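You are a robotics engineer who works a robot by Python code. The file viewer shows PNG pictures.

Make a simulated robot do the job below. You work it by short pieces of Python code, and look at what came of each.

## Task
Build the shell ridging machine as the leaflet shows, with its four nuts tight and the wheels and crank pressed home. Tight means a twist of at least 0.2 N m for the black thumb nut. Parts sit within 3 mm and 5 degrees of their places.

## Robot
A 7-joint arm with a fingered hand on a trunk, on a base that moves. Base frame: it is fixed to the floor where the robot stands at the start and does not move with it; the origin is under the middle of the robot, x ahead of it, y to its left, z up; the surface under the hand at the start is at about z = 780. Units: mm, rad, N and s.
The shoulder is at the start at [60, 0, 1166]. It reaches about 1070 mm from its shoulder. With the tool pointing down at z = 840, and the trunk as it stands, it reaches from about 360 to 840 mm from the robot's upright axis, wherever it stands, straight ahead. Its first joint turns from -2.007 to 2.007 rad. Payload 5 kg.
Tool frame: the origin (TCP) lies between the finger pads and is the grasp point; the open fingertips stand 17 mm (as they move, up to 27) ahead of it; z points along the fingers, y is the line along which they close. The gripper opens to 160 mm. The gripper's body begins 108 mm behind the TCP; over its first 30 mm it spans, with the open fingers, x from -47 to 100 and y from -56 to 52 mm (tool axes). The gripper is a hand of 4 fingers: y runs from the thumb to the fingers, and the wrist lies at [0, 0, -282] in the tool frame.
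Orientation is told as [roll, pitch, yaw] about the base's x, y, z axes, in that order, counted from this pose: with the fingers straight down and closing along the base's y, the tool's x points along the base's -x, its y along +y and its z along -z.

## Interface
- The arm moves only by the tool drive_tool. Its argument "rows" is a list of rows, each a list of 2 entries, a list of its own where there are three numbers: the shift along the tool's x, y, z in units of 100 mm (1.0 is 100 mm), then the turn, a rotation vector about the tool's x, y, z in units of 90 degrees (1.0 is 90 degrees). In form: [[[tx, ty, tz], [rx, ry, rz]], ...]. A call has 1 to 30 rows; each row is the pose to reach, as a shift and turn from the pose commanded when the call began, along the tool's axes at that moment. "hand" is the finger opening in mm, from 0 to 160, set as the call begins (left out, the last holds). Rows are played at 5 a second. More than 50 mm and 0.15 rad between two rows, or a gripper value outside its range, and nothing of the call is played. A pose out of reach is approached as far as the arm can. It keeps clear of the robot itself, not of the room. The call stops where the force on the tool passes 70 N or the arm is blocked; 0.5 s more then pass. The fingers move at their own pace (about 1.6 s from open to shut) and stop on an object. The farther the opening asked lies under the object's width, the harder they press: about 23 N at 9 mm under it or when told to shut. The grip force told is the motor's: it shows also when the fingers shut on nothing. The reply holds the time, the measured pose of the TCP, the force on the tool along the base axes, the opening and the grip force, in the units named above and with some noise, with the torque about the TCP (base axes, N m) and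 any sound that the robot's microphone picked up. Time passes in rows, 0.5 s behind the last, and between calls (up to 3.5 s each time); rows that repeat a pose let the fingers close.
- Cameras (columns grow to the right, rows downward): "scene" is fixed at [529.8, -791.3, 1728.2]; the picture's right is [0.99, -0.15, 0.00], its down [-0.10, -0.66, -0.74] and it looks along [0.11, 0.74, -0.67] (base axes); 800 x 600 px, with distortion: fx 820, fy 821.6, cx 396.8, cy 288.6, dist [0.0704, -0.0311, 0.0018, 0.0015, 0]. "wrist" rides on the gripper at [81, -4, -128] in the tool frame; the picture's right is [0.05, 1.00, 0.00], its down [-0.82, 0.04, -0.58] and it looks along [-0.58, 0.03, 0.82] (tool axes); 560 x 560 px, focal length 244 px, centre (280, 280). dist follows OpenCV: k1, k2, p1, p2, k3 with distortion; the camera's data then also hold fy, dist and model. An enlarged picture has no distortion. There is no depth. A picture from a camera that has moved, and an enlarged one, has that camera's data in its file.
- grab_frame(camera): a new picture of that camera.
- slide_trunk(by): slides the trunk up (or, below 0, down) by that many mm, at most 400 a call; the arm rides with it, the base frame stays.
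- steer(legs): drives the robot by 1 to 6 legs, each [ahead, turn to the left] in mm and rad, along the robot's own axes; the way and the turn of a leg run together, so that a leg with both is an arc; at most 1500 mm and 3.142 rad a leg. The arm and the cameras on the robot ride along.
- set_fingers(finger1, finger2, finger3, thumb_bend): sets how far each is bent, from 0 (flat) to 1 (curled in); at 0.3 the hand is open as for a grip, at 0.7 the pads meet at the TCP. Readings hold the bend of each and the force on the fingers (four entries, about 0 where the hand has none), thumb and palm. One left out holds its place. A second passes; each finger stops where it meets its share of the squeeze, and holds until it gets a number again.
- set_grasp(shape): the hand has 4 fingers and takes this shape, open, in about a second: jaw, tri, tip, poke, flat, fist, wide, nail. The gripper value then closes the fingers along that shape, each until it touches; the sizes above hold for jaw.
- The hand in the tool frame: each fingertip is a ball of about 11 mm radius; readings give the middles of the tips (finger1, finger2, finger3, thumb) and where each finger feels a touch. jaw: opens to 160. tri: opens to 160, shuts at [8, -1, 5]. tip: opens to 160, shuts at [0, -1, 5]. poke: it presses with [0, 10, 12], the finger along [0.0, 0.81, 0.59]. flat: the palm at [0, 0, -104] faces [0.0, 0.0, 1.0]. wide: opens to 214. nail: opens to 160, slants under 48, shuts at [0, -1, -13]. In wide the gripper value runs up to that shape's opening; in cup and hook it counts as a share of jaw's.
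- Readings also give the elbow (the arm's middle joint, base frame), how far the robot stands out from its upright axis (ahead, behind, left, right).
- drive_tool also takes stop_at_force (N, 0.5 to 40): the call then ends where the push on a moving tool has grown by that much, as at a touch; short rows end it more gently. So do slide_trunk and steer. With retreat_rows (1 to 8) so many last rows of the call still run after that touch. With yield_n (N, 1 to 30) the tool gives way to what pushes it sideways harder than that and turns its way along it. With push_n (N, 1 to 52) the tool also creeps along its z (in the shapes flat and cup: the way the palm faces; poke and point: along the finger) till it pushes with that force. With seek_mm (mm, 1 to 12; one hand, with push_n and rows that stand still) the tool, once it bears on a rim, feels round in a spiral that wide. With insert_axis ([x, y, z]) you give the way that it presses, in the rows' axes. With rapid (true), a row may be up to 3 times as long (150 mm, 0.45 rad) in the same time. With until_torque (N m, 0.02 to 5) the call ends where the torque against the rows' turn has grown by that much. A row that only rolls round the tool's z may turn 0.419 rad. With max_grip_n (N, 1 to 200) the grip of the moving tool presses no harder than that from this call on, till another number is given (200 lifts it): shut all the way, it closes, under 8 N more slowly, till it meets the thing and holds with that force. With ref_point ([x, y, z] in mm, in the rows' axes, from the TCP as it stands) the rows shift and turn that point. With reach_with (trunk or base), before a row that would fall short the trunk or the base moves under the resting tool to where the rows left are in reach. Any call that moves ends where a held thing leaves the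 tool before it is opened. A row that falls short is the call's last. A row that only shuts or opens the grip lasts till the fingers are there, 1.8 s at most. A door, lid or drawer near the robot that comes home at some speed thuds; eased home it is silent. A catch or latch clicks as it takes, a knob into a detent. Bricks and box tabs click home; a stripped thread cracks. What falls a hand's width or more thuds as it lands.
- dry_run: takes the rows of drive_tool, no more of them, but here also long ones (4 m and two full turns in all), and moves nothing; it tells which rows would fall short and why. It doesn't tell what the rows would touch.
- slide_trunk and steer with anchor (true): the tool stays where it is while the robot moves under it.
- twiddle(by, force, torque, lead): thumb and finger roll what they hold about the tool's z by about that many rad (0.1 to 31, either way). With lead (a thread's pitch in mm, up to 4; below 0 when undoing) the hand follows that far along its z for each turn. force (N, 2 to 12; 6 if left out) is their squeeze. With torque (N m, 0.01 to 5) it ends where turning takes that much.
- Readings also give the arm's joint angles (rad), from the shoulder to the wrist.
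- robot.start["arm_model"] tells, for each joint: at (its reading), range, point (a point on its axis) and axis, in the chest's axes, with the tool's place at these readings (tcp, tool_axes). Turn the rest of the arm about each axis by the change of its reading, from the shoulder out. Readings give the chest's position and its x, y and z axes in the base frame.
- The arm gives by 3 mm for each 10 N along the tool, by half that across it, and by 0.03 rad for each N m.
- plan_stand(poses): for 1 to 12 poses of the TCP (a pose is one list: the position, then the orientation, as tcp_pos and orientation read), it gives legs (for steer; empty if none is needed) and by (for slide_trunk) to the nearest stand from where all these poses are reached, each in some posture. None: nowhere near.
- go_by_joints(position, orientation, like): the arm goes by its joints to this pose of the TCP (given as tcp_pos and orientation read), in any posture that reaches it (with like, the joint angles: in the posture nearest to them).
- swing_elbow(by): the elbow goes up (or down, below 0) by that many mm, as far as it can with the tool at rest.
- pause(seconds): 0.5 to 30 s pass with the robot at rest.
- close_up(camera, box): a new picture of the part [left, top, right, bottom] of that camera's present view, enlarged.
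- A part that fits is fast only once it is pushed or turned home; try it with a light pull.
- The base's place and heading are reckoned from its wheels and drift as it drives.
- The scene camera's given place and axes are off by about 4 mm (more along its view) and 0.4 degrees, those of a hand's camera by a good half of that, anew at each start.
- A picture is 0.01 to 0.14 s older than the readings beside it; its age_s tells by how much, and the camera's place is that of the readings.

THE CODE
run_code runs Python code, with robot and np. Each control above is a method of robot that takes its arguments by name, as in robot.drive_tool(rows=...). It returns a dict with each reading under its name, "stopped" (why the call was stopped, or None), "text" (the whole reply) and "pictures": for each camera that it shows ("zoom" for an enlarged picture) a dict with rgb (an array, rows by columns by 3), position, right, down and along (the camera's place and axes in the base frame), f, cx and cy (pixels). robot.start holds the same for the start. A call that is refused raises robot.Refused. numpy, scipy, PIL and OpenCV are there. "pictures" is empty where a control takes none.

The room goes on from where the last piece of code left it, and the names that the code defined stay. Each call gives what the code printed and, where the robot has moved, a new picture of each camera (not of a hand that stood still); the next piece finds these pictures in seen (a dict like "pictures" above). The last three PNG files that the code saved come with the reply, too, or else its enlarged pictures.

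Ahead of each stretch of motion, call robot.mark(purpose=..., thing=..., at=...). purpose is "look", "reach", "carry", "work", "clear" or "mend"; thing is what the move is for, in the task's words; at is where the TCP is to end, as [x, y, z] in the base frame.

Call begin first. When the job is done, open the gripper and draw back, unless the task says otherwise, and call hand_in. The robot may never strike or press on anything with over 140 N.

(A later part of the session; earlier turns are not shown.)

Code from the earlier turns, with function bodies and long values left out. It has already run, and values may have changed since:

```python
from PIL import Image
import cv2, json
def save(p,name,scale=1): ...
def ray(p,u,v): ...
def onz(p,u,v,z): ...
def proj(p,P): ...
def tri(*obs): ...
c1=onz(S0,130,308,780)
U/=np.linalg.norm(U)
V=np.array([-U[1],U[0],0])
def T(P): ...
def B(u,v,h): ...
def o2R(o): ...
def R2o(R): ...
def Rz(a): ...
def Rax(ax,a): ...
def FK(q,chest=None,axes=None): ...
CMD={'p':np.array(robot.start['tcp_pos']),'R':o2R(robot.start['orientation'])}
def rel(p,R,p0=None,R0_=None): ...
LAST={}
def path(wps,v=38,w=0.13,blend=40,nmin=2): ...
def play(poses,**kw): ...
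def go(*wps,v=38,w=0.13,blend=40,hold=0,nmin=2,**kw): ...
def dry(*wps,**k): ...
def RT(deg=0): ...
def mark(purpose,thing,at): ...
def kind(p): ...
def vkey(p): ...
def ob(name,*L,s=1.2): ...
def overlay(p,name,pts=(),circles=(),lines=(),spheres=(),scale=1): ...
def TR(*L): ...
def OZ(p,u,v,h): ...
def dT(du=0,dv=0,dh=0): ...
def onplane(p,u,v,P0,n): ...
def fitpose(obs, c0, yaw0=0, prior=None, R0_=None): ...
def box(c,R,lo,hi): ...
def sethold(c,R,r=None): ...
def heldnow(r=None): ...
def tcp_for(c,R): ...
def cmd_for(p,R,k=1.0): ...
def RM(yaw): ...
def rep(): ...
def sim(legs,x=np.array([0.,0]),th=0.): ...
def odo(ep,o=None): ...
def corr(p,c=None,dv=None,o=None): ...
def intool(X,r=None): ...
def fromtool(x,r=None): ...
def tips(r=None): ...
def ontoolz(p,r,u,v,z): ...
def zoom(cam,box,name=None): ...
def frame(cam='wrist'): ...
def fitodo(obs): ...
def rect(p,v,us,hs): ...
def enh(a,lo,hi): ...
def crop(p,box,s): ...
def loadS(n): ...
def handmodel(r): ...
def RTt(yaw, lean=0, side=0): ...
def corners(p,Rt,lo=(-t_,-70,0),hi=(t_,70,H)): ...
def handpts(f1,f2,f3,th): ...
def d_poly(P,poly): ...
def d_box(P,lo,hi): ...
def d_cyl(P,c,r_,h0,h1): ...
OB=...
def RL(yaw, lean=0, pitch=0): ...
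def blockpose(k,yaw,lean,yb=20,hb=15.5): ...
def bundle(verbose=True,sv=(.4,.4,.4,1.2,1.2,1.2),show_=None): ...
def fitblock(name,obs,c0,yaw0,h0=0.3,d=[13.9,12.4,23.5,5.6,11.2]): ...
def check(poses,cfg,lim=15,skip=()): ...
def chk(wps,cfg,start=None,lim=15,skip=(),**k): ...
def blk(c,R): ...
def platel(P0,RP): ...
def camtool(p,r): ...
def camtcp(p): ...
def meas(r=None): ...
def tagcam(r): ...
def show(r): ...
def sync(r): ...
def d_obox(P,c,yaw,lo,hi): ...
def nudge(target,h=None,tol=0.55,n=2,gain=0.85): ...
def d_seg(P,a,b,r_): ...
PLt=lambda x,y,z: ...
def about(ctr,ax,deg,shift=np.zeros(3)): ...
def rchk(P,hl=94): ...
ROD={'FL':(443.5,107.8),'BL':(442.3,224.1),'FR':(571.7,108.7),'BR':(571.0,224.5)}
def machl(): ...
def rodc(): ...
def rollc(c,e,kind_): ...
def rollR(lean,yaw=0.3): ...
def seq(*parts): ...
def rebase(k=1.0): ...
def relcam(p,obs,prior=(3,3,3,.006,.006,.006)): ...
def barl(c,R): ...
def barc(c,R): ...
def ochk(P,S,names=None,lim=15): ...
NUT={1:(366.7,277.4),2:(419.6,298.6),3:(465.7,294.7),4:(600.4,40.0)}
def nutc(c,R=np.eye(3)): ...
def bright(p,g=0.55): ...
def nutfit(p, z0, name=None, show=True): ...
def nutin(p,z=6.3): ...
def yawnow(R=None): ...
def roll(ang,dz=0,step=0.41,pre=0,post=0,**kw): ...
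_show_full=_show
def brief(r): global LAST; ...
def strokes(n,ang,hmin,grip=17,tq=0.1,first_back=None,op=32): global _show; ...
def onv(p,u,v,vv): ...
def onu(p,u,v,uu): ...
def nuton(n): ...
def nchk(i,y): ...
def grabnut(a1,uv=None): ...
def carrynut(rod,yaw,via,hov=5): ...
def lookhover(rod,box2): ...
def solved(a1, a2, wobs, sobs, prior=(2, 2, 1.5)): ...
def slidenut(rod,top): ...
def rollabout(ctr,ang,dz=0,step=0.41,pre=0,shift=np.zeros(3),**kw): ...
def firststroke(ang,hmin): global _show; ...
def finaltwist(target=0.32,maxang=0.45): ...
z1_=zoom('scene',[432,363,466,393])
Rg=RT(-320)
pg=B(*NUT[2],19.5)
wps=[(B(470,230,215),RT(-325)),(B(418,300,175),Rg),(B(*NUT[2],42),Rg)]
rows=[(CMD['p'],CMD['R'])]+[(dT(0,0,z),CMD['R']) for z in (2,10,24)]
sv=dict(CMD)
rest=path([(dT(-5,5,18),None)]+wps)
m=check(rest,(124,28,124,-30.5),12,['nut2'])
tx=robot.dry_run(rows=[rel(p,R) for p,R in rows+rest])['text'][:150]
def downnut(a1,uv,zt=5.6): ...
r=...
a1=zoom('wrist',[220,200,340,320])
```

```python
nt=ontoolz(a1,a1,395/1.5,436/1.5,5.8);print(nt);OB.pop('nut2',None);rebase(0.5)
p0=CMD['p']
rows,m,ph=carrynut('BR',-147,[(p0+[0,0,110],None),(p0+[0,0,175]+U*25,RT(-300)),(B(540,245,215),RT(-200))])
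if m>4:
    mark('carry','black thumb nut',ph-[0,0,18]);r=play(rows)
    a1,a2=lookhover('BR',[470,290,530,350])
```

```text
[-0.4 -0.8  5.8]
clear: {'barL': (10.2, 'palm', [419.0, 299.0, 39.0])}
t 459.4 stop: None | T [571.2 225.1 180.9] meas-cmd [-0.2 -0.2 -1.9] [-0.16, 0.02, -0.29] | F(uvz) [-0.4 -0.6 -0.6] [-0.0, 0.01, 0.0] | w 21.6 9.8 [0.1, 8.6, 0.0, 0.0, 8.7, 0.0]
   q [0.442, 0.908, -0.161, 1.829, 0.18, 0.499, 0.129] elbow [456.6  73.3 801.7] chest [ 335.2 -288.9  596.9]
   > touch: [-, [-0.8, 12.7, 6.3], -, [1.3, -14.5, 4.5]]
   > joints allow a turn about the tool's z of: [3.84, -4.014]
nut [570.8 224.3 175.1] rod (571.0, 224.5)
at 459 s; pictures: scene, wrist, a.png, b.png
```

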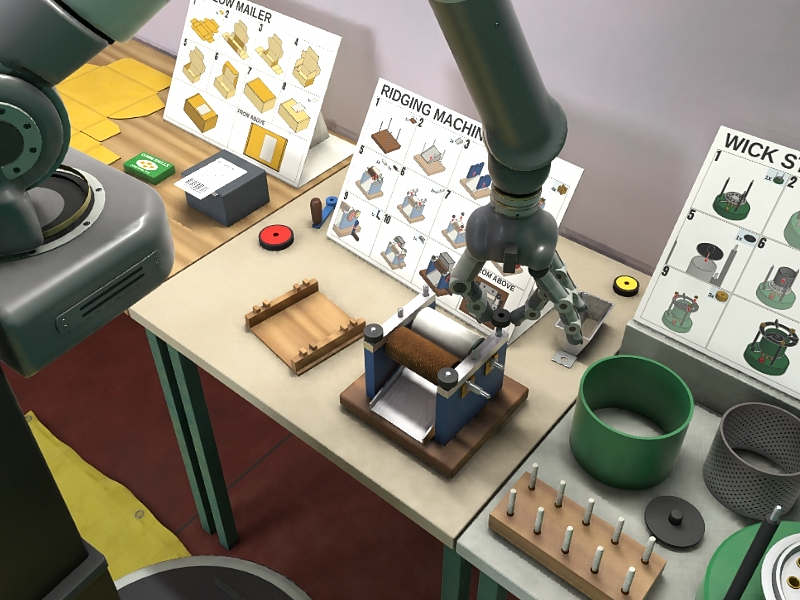

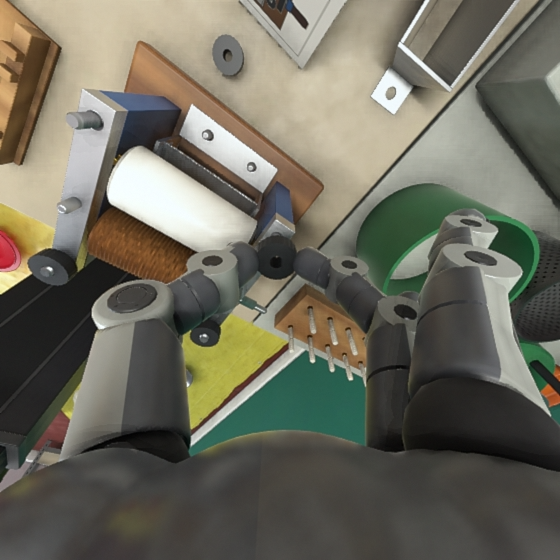

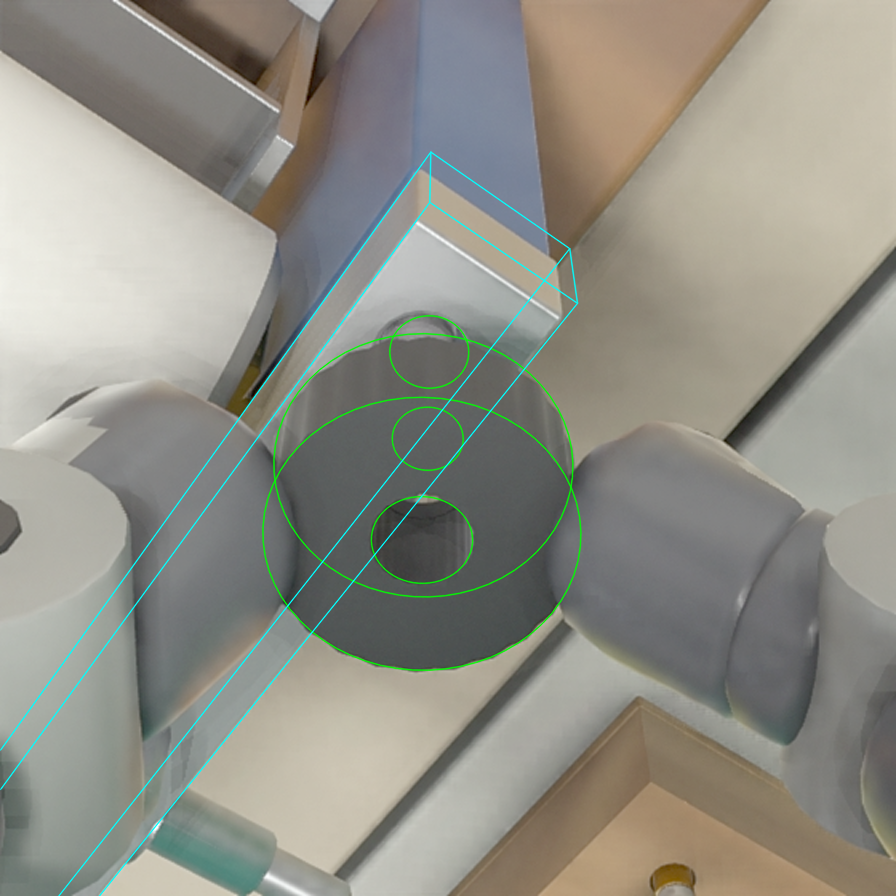

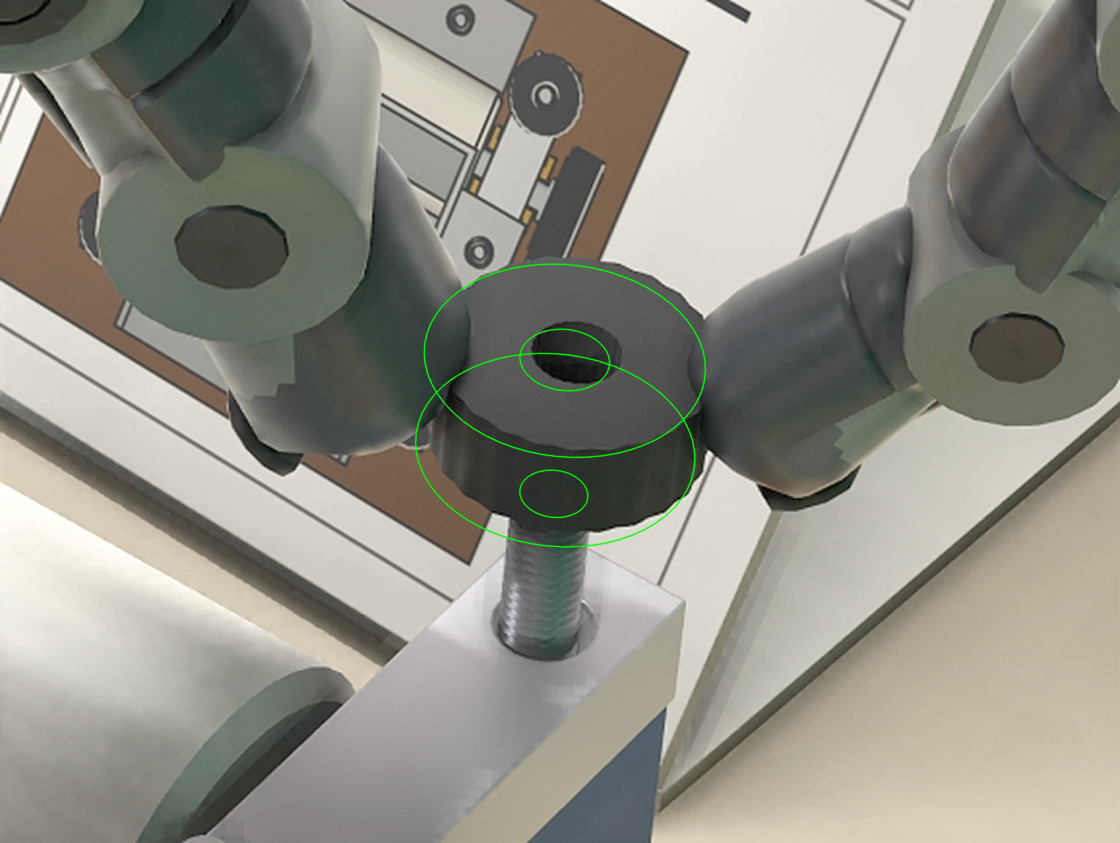

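```python
pt,Rc=solved(a1,a2,[(B(*ROD['BR'],138.5),422/1.6,354/1.6)],[(nt,577/1.4,352/1.4)])
top=T(pt+Rc@nt);print(top)
if np.abs(np.array(ROD['BR'])-top[:2]).max()<3.5:
    r=slidenut('BR',top);a1,a2=lookhover('BR',[470,300,530,360])
```

```text
hand offset [0.5 1.  0.6] res [-1.9 -0.1 -1.6 -0.1]
[571.3 225.3 175.6]
t 462.0 stop: None | T [571.5 224.4 163.4] meas-cmd [ 0.3 -0.1  0.7] [-0.21, 0.09, -0.3] | F(uvz) [-0.2  0.7  3.2] [0.02, -0.02, -0.02] | w 21.7 10.0 [0.0, 9.9, 0.0, 0.1, 9.0, 0.0]
   q [0.45, 0.948, -0.148, 1.815, 0.195, 0.466, 0.133] elbow [463.1  81.5 790.6] chest [ 335.2 -288.9  596.9]
   > touch: [-, [-0.9, 11.8, 6.6], -, [2.0, -14.2, 4.1]]
   > joints allow a turn about the tool's z of: [3.84, -4.014]
moved [-0.3 -0.8]
nut [571.  223.6 157.6] rod (571.0, 224.5)
at 462 s; pictures: scene, wrist, a.png, b.png
```

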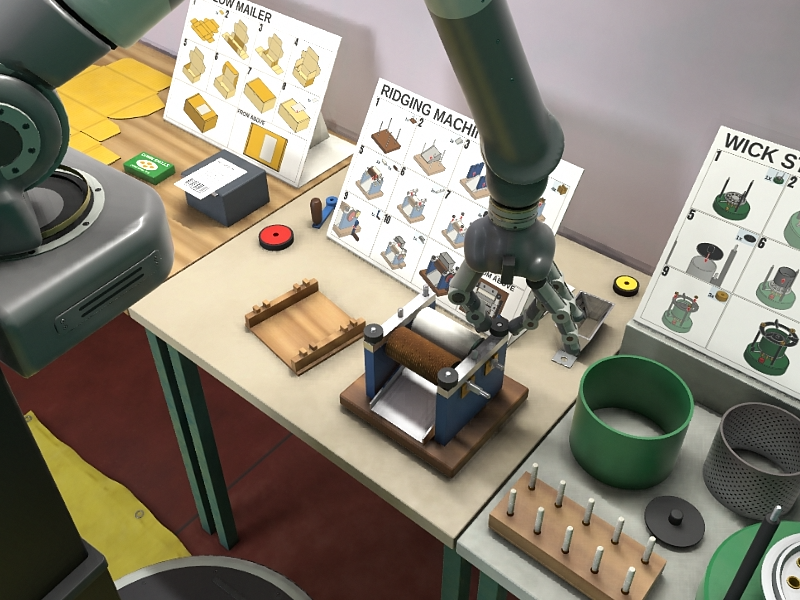

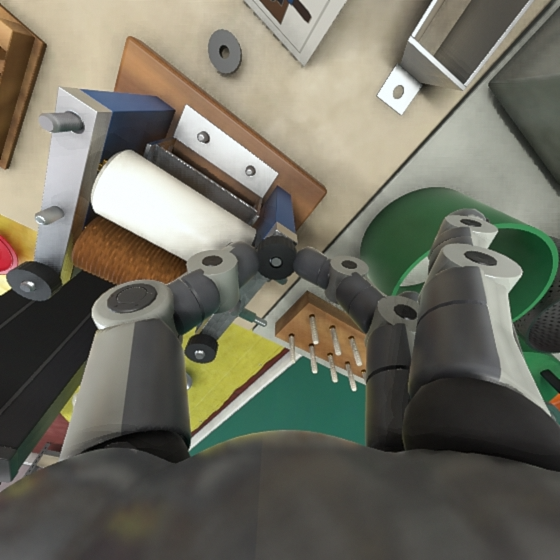

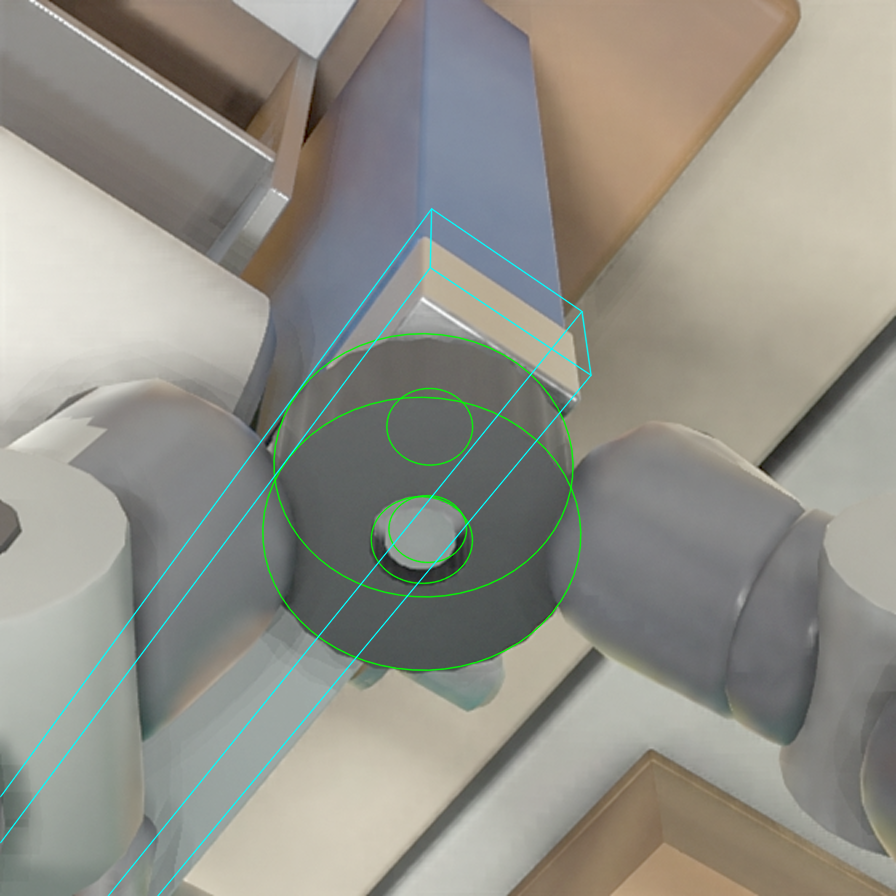

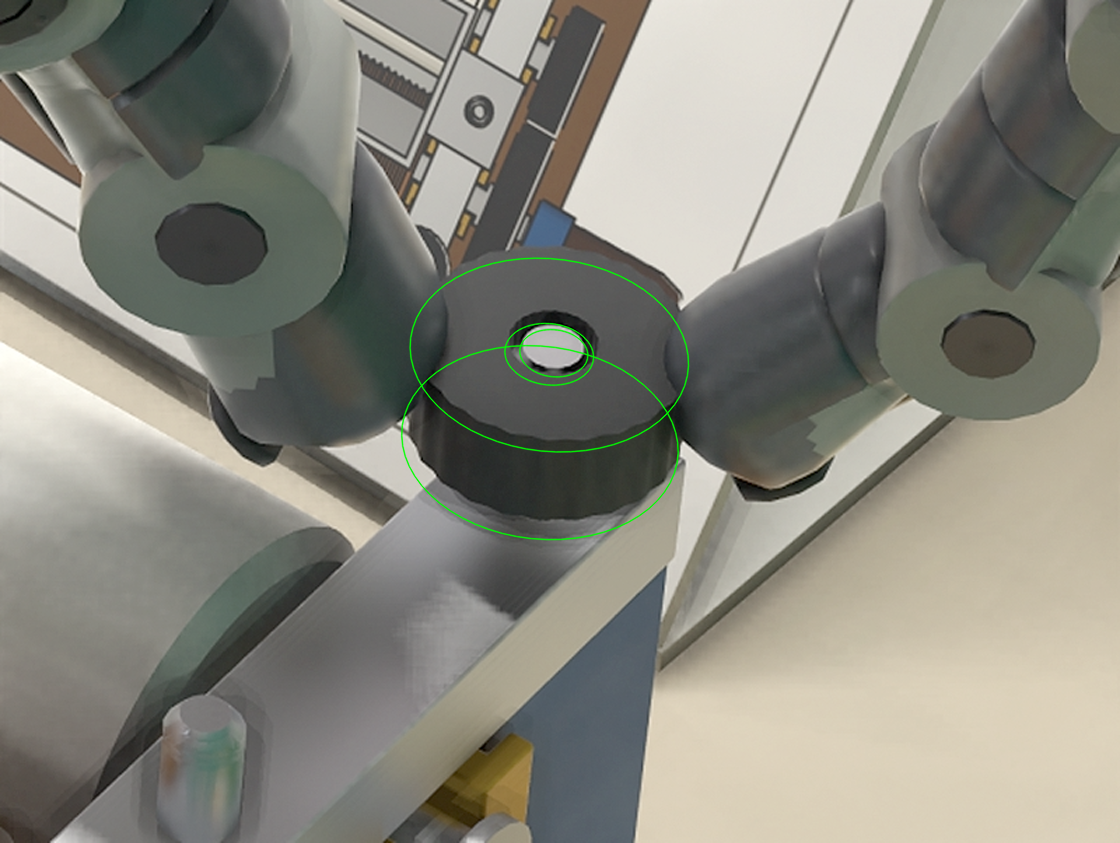

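```python
mark('work','black thumb nut',B(*ROD['BR'],160))
_show=brief;r=rollabout((0,-0.5),1.4,0.2,until_torque=0.12);_show=_show_full;print(r['stopped'],r['force'])
if not r['stopped']:
    r=strokes(8,3.25,159.9,grip=18)
a1=zoom('wrist',[220,190,340,310]);save(bright(a1),'a.png',1.6)
a2=zoom('scene',[470,300,530,360]);overlay(bright(a2,.7),'b.png',circles=nutc(B(*ROD['BR'],147.6))+rodc(),scale=1.4);print(yawnow())
```

```text
None [-0.8, 1.3, 2.6]
0 t 468.6 h 161.8 w 24.0 g 16.0 F [-2.6  2.2 -0.1] Fb [-1.1  0.8  0.2] tz 0.0 touch [[-1.1, 13.2, 5.9], [-0.3, -13.5, 4.3]] J7 1.105 None 
1 t 474.2 h 161.2 w 24.4 g 16.4 F [-1.7  1.9  0. ] Fb [ 0.4 -1.1 -0.3] tz 0.02 touch [[0.9, 11.5, 5.2], [-1.8, -13.8, 3.2]] J7 1.093 None 
2 t 479.5 h 160.5 w 24.7 g 13.9 F [-1.4  1.   0.1] Fb [-0.2 -0.5  0.3] tz 0.01 touch [[-1.6, 12.2, 5.1], [1.1, -14.7, 3.1]] J7 1.1 None 
3 t 484.7 h 159.9 w 23.1 g 12.4 F [-2.6  1.4  0.6] Fb [-0.4  0.6  0.8] tz 0.06 touch [[1.1, 12.9, 5.7], [-2.1, -13.6, 3.7]] J7 1.086 None 
4 t 489.8 h 159.9 w 22.9 g 11.7 F [-1.8  2.4  0.8] Fb [-0.2  0.1  0.5] tz 0.01 touch [[0.0, 12.2, 6.4], [-0.1, -12.7, 2.8]] J7 1.103 None 
5 t 495.0 h 159.9 w 22.3 g 12.0 F [-1.4  0.2  0.5] Fb [-0.5  0.5  0.3] tz 0.03 touch [[1.4, 12.5, 6.1], [-1.9, -13.6, 4.3]] J7 1.093 None 
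6 t 500.6 h 158.8 w 23.6 g 15.6 F [-2.  -1.5  0.5] Fb [-0.6  0.2  0.1] tz 0.16 touch [[1.0, 12.0, 5.5], [3.1, -15.8, 5.3]] J7 1.056 stopped in row 10: the torque grew by the amount asked; the commanded pose is now the measured one 
-224.3585061056326
at 501 s; pictures: scene, wrist, a.png, b.png
```

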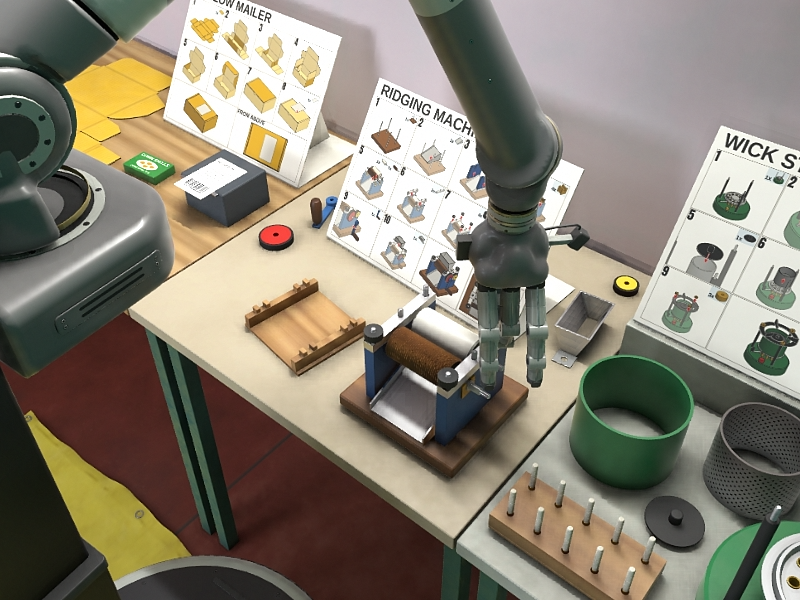

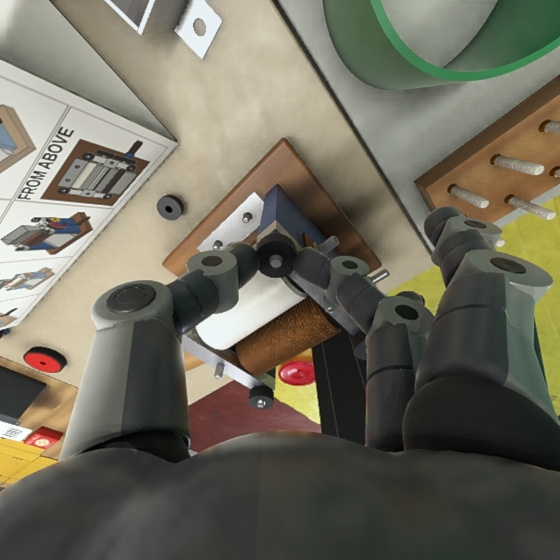

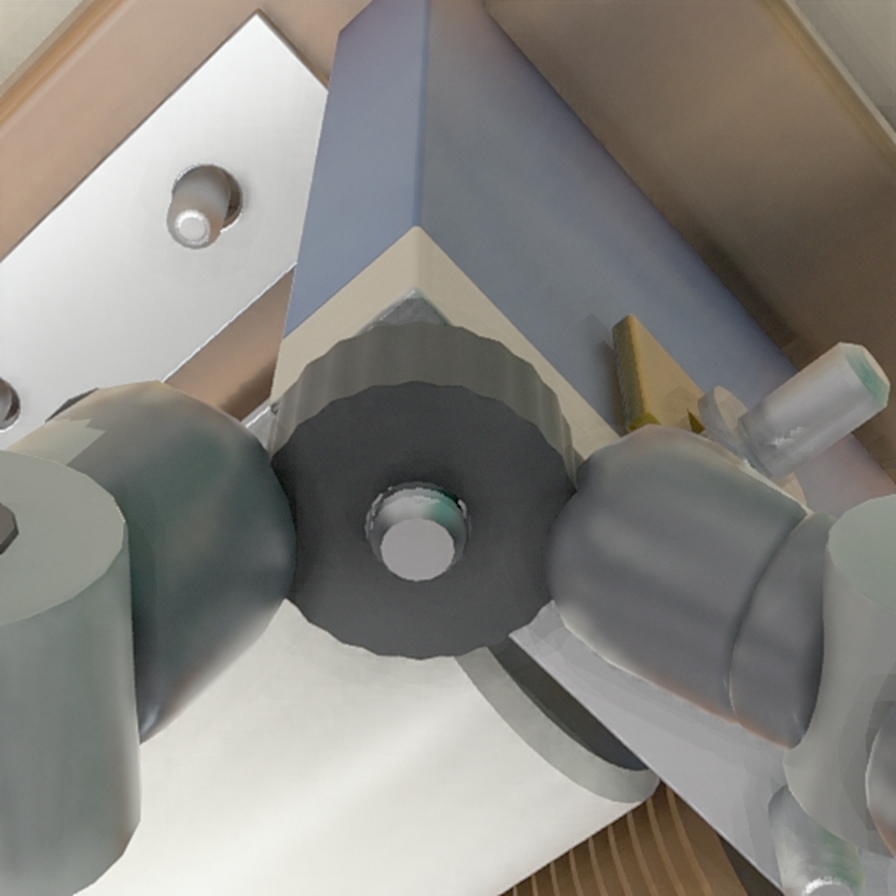

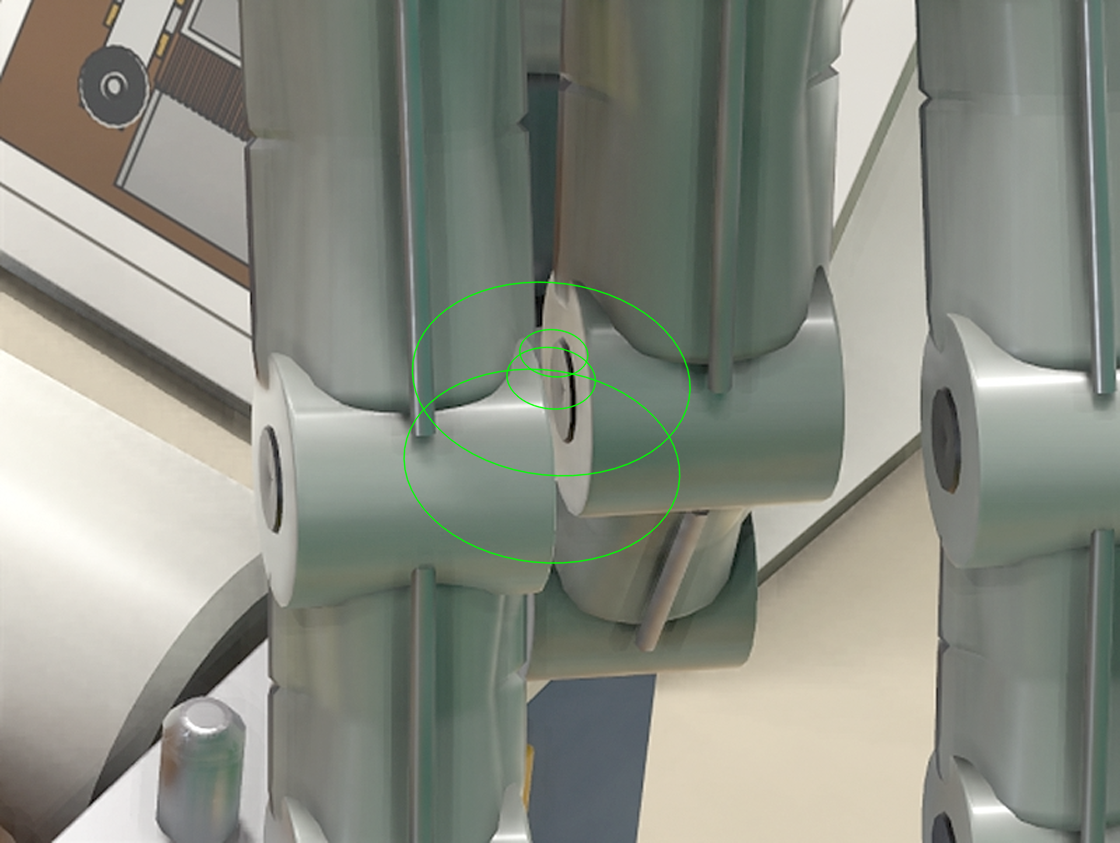

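```python
def regrip(back,dxy,dz):
    p0=CMD['p'];R0c=CMD['R'];d=R0c@np.array([dxy[0],dxy[1],0]);n=max(2,int(np.ceil(abs(back)/0.3)))
    P=[(p0,R0c)]+[(p0+d*min(1,(i+1)/2),R0c@Rax([0,0,1],-back*(i+1)/n)) for i in range(n)]
    P+=[(P[-1][0]-[0,0,dz],P[-1][1])]
    r=play(P,hand=33,max_grip_n=200);return zoom('wrist',[220,190,340,310])
x=ontoolz(a1,a1,417/1.6,525/1.6,5.5);print(x)
a1=regrip(0.72,(x[0]+0.3,x[1]+0.6),2.5);save(bright(a1),'a.png',1.6)
```

```text
[ 1.2 -1.3  5.5]
t 502.6 stop: None | T [570.3 225.3 159. ] meas-cmd [0.7 0.3 2.7] [-0.07, -0.09, 0.05] | F(uvz) [-0.1  0.3 -0.5] [-0.02, -0.01, 0.0] | w 32.6 0.0 [0.1, 0.0, 0.0, 0.0, 0.1, 0.0]
   q [0.356, 0.979, -0.267, 1.806, 0.431, 0.508, 0.548] elbow [437.1  97.8 783.1] chest [ 335.2 -289.8  598.6]
   > joints allow a turn about the tool's z of: [3.142, -4.712]
at 503 s; pictures: scene, wrist, a.png
```

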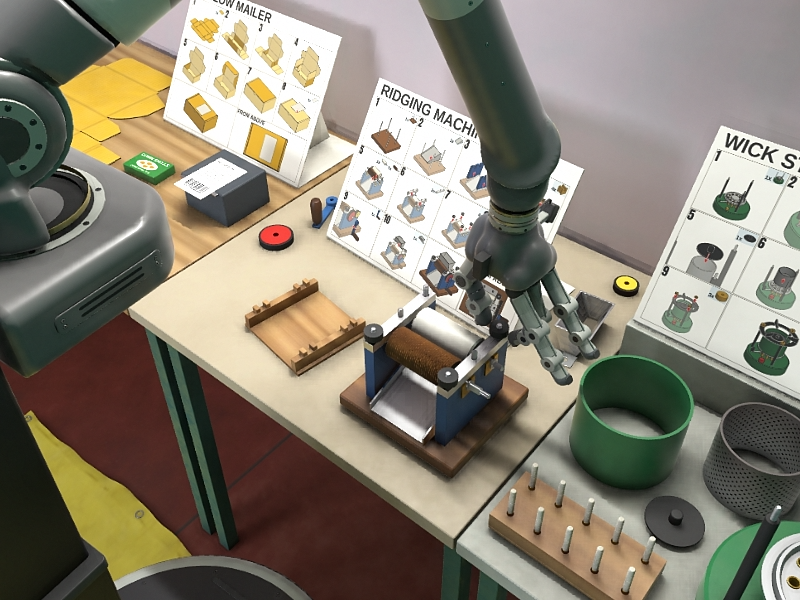

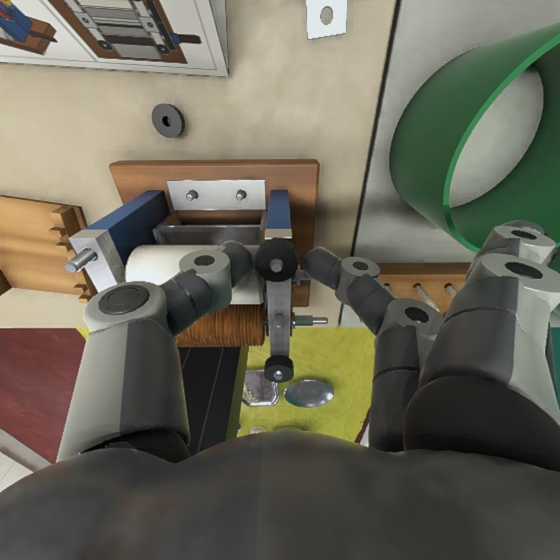

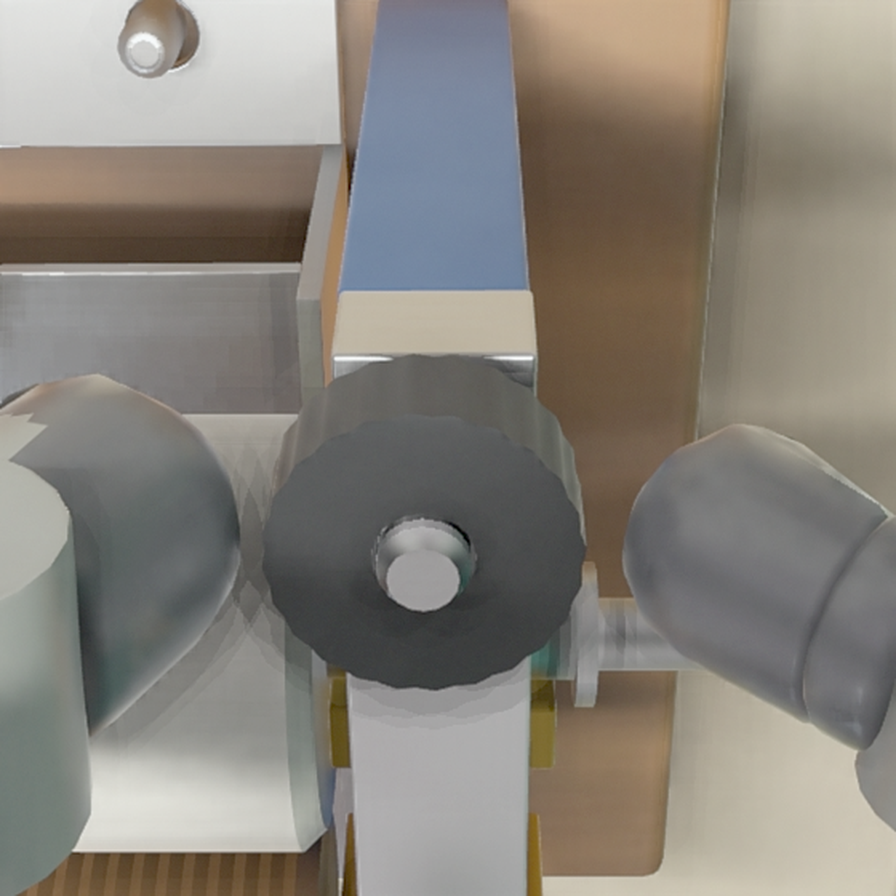

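```python
print(ontoolz(a1,a1,425/1.6,560/1.6,3.2))
def lasttwist(shift=(0,0,0.5),maxang=0.65):
    p1=CMD['p']+CMD['R']@np.array(shift,float)
    r=play([(p1,CMD['R'])],hand=15,max_grip_n=200)
    y0=yawnow();r=roll(maxang,0,step=0.05,until_torque=0.31);print(r['ft_torque'],round(yawnow()-y0,1),r.get('sound'));return r
r=lasttwist((0,-0.3,0.5))
a1=zoom('wrist',[220,190,340,310]);save(bright(a1),'a.png',1.6)
```

```text
[-0.8 -0.5  3.2]
t 503.9 stop: None | T [570.  224.6 155.6] meas-cmd [ 0.7 -0.4 -0.2] [0.06, -0.07, 0.12] | F(uvz) [-1.1 -0.1  0.1] [-0.01, -0.0, 0.11] | w 23.5 21.4 [0.0, 17.8, 0.0, 0.0, 19.4, 0.1]
   q [0.358, 0.981, -0.265, 1.805, 0.433, 0.506, 0.548] elbow [438.4  99.1 784.1] chest [ 334.9 -289.9  598.6]
   > touch: [-, [-0.2, 12.8, 4.9], -, [1.3, -13.0, 2.8]]
   > joints allow a turn about the tool's z of: [3.142, -4.712]
t 507.6 stop: None | T [570.7 225.9 158.7] meas-cmd [1.4 0.9 2.8] [-0.08, -0.12, 0.09] | F(uvz) [-0.5  0.   0.2] [-0.01, -0.02, 0.13] | w 20.7 16.7 [0.0, 15.4, 0.0, 0.0, 16.0, 0.0]
   q [0.237, 1.018, -0.412, 1.801, 0.649, 0.586, 1.004] elbow [404.  114.2 767. ] chest [ 335.  -289.9  598.6]
   > touch: [-, [-0.5, 13.1, 3.5], -, [0.9, -12.9, 2.2]]
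   > joints allow a turn about the tool's z of: [2.443, -5.411]
[-0.02, 0.0, 0.13] -37.2 None
at 508 s; pictures: scene, wrist, a.png
```

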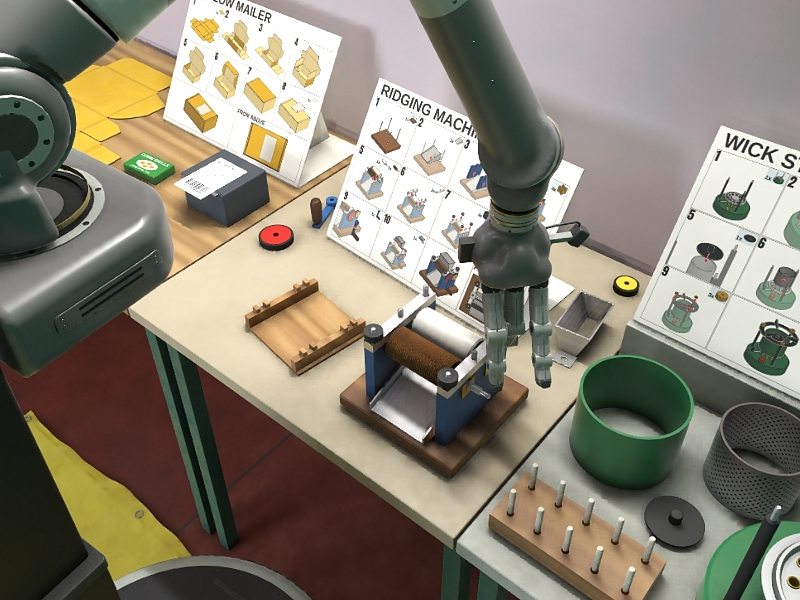

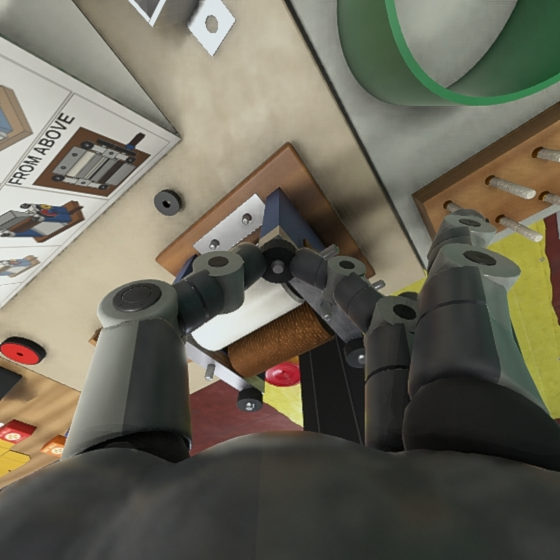

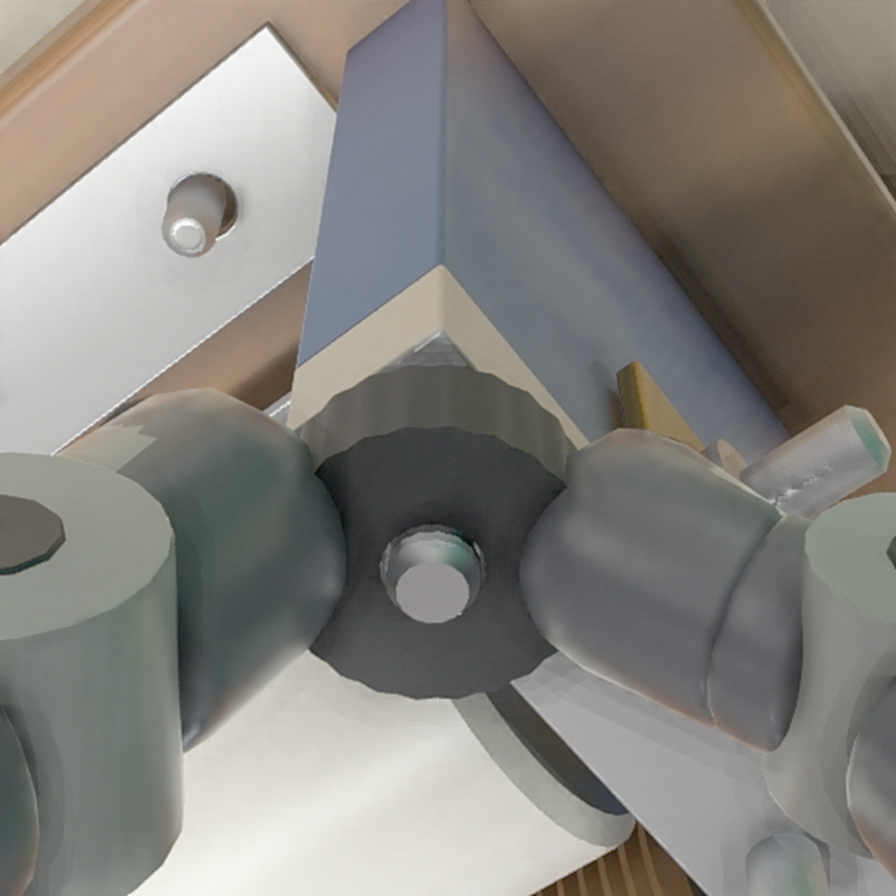

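```python
print(LAST['fingertips'])
w0=zoom('wrist',[245,220,315,290])
r=roll(0.16,0,step=0.03,post=3,until_torque=0.19);print(r['ft_torque'],yawnow(),r['fingertips'])
w1=zoom('wrist',[245,220,315,290])
def topview(p,c,h,name,half=20,S=20):
    g=np.linspace(-half,half,2*half*S);uu,vv=np.meshgrid(g,-g);P=c1+(c[0]+uu.ravel())[:,None]*U+(c[1]+vv.ravel())[:,None]*V+[0,0,h]
    q=proj(corr(p),P).astype(np.float32);im=cv2.remap(bright(p,.5)['rgb'],q[:,0].reshape(uu.shape),q[:,1].reshape(uu.shape),cv2.INTER_CUBIC);Image.fromarray(im).save(name)
topview(w0,ROD['BR'],153.7,'a.png');topview(w1,ROD['BR'],153.7,'b.png')
```

```text
[[29.2, 103.4, 1.9], [0.3, 17.1, 4.6], [-29.9, 95.2, 3.8], [0.2, -20.3, 3.2]]
t 510.6 stop: None | T [573.3 228.9 157.8] meas-cmd [4.1 3.9 2. ] [-0.11, -0.17, -0.3] | F(uvz) [4.7 6.4 0.5] [-0.24, 0.32, 0.0] | w 17.6 8.9 [0.1, 7.3, 0.1, 0.0, 7.3, 0.0]
   q [0.208, 1.03, -0.454, 1.796, 0.696, 0.614, 1.127] elbow [397.3 113.8 764.8] chest [ 336.3 -288.2  599.6]
   > mean force: [6.34, -1.2, 2.0]
   > touch: [-, [-2.0, 13.1, 5.0], -, [-2.3, -12.6, 3.8]]
   > joints allow a turn about the tool's z of: [2.269, -5.585]
[0.08, 0.39, 0.0] -229.51502031200653 [[29.2, 103.4, 1.9], [-0.3, 17.8, 4.5], [-29.9, 95.2, 3.8], [-0.1, -20.0, 4.1]]
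at 511 s; pictures: scene, wrist, a.png, b.png
```

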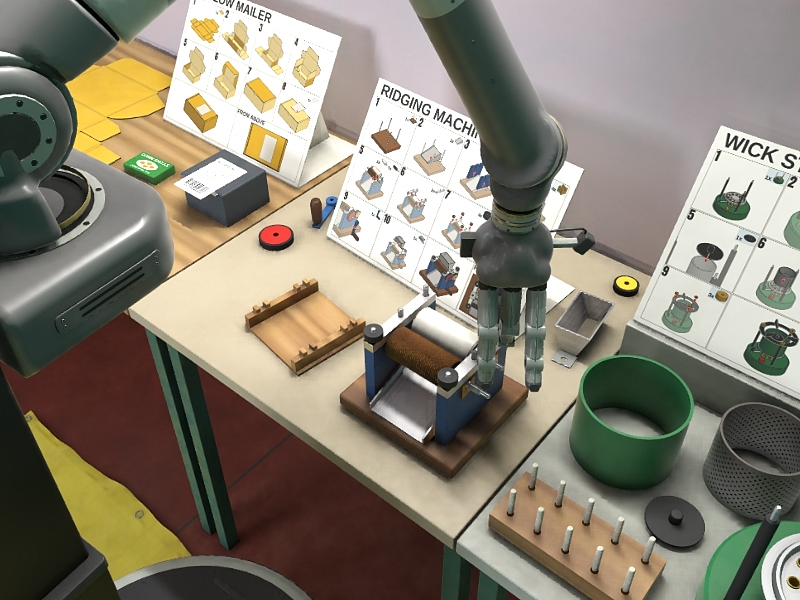

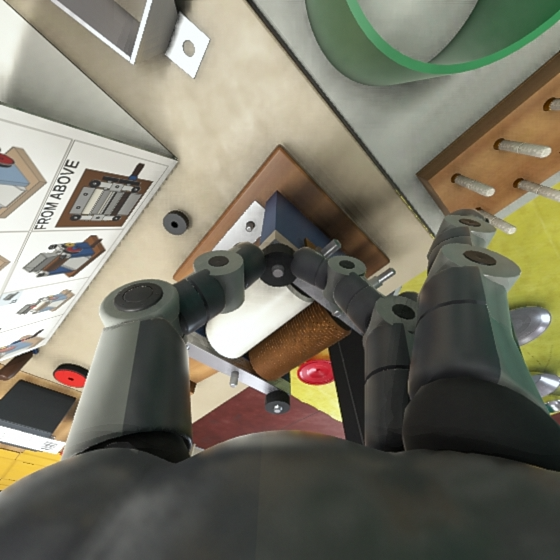

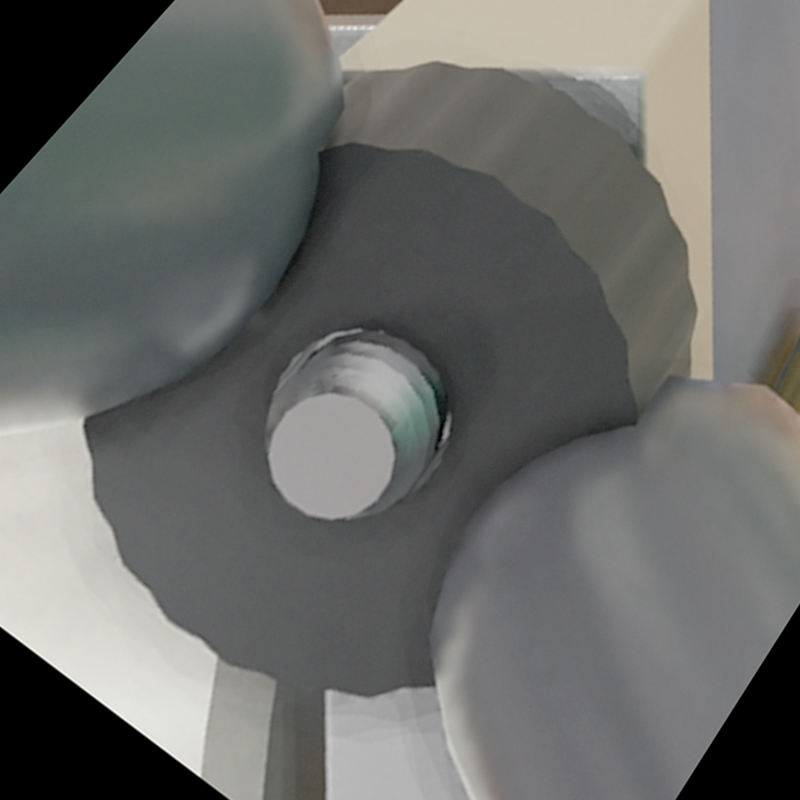

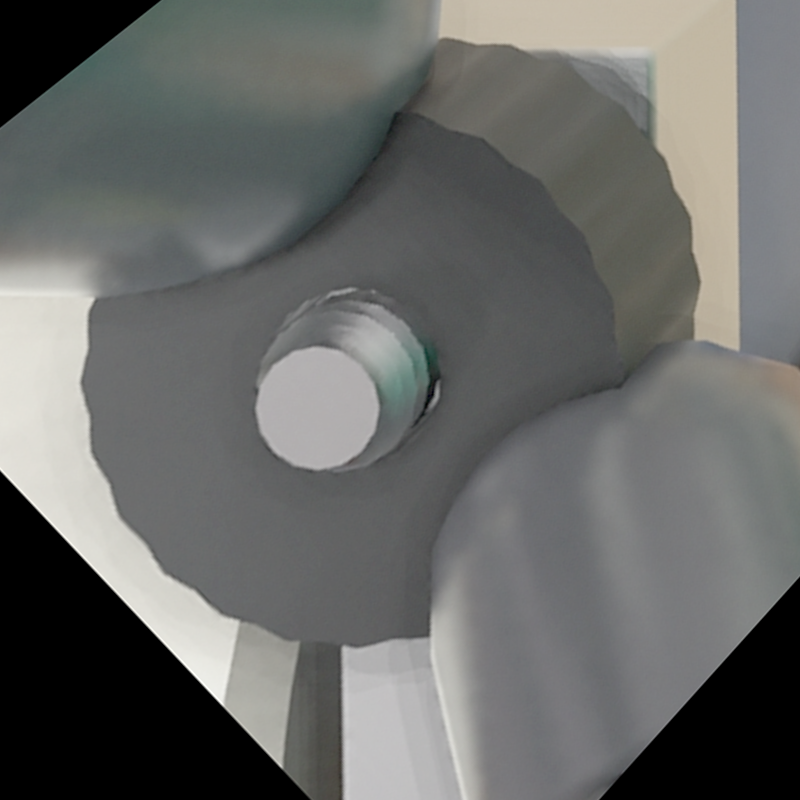

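```python
mark('mend','black thumb nut',B(*ROD['BR'],159))
p0=CMD['p'];R0c=CMD['R']
r=play([(p0,R0c)]*2+[(p0+[0,0,1],R0c@Rax([0,0,1],-0.25)),(p0+[0,0,2],R0c@Rax([0,0,1],-0.55)),(p0+[0,0,2],R0c@Rax([0,0,1],-0.8))],hand=34,max_grip_n=200);print(r['fingertips'])
a1=zoom('wrist',[220,190,340,310]);save(bright(a1),'a.png',1.6)
s0=zoom('scene',[482,310,516,340]);save(bright(s0,.5),'b.png',1.3);print(yawnow())
```

```text
t 514.0 stop: None | T [571.7 225.7 158.9] meas-cmd [2.4 0.7 1.1] [-0.05, -0.31, 0.05] | F(uvz) [-0.1 -0.3 -0.5] [-0.03, -0.03, 0.0] | w 34.7 0.1 [0.0, 0.1, 0.1, 0.0, 0.1, 0.0]
   q [0.347, 0.979, -0.278, 1.806, 0.443, 0.513, 0.55] elbow [435.8  98.7 781.2] chest [ 335.6 -288.5  598.3]
   > joints allow a turn about the tool's z of: [3.142, -4.712]
[[30.1, 123.9, -14.2], [0.7, 28.1, 6.4], [-29.7, 125.4, -15.2], [-0.5, -29.7, 4.3]]
-183.67724125075864
at 514 s; pictures: scene, wrist, a.png, b.png
```

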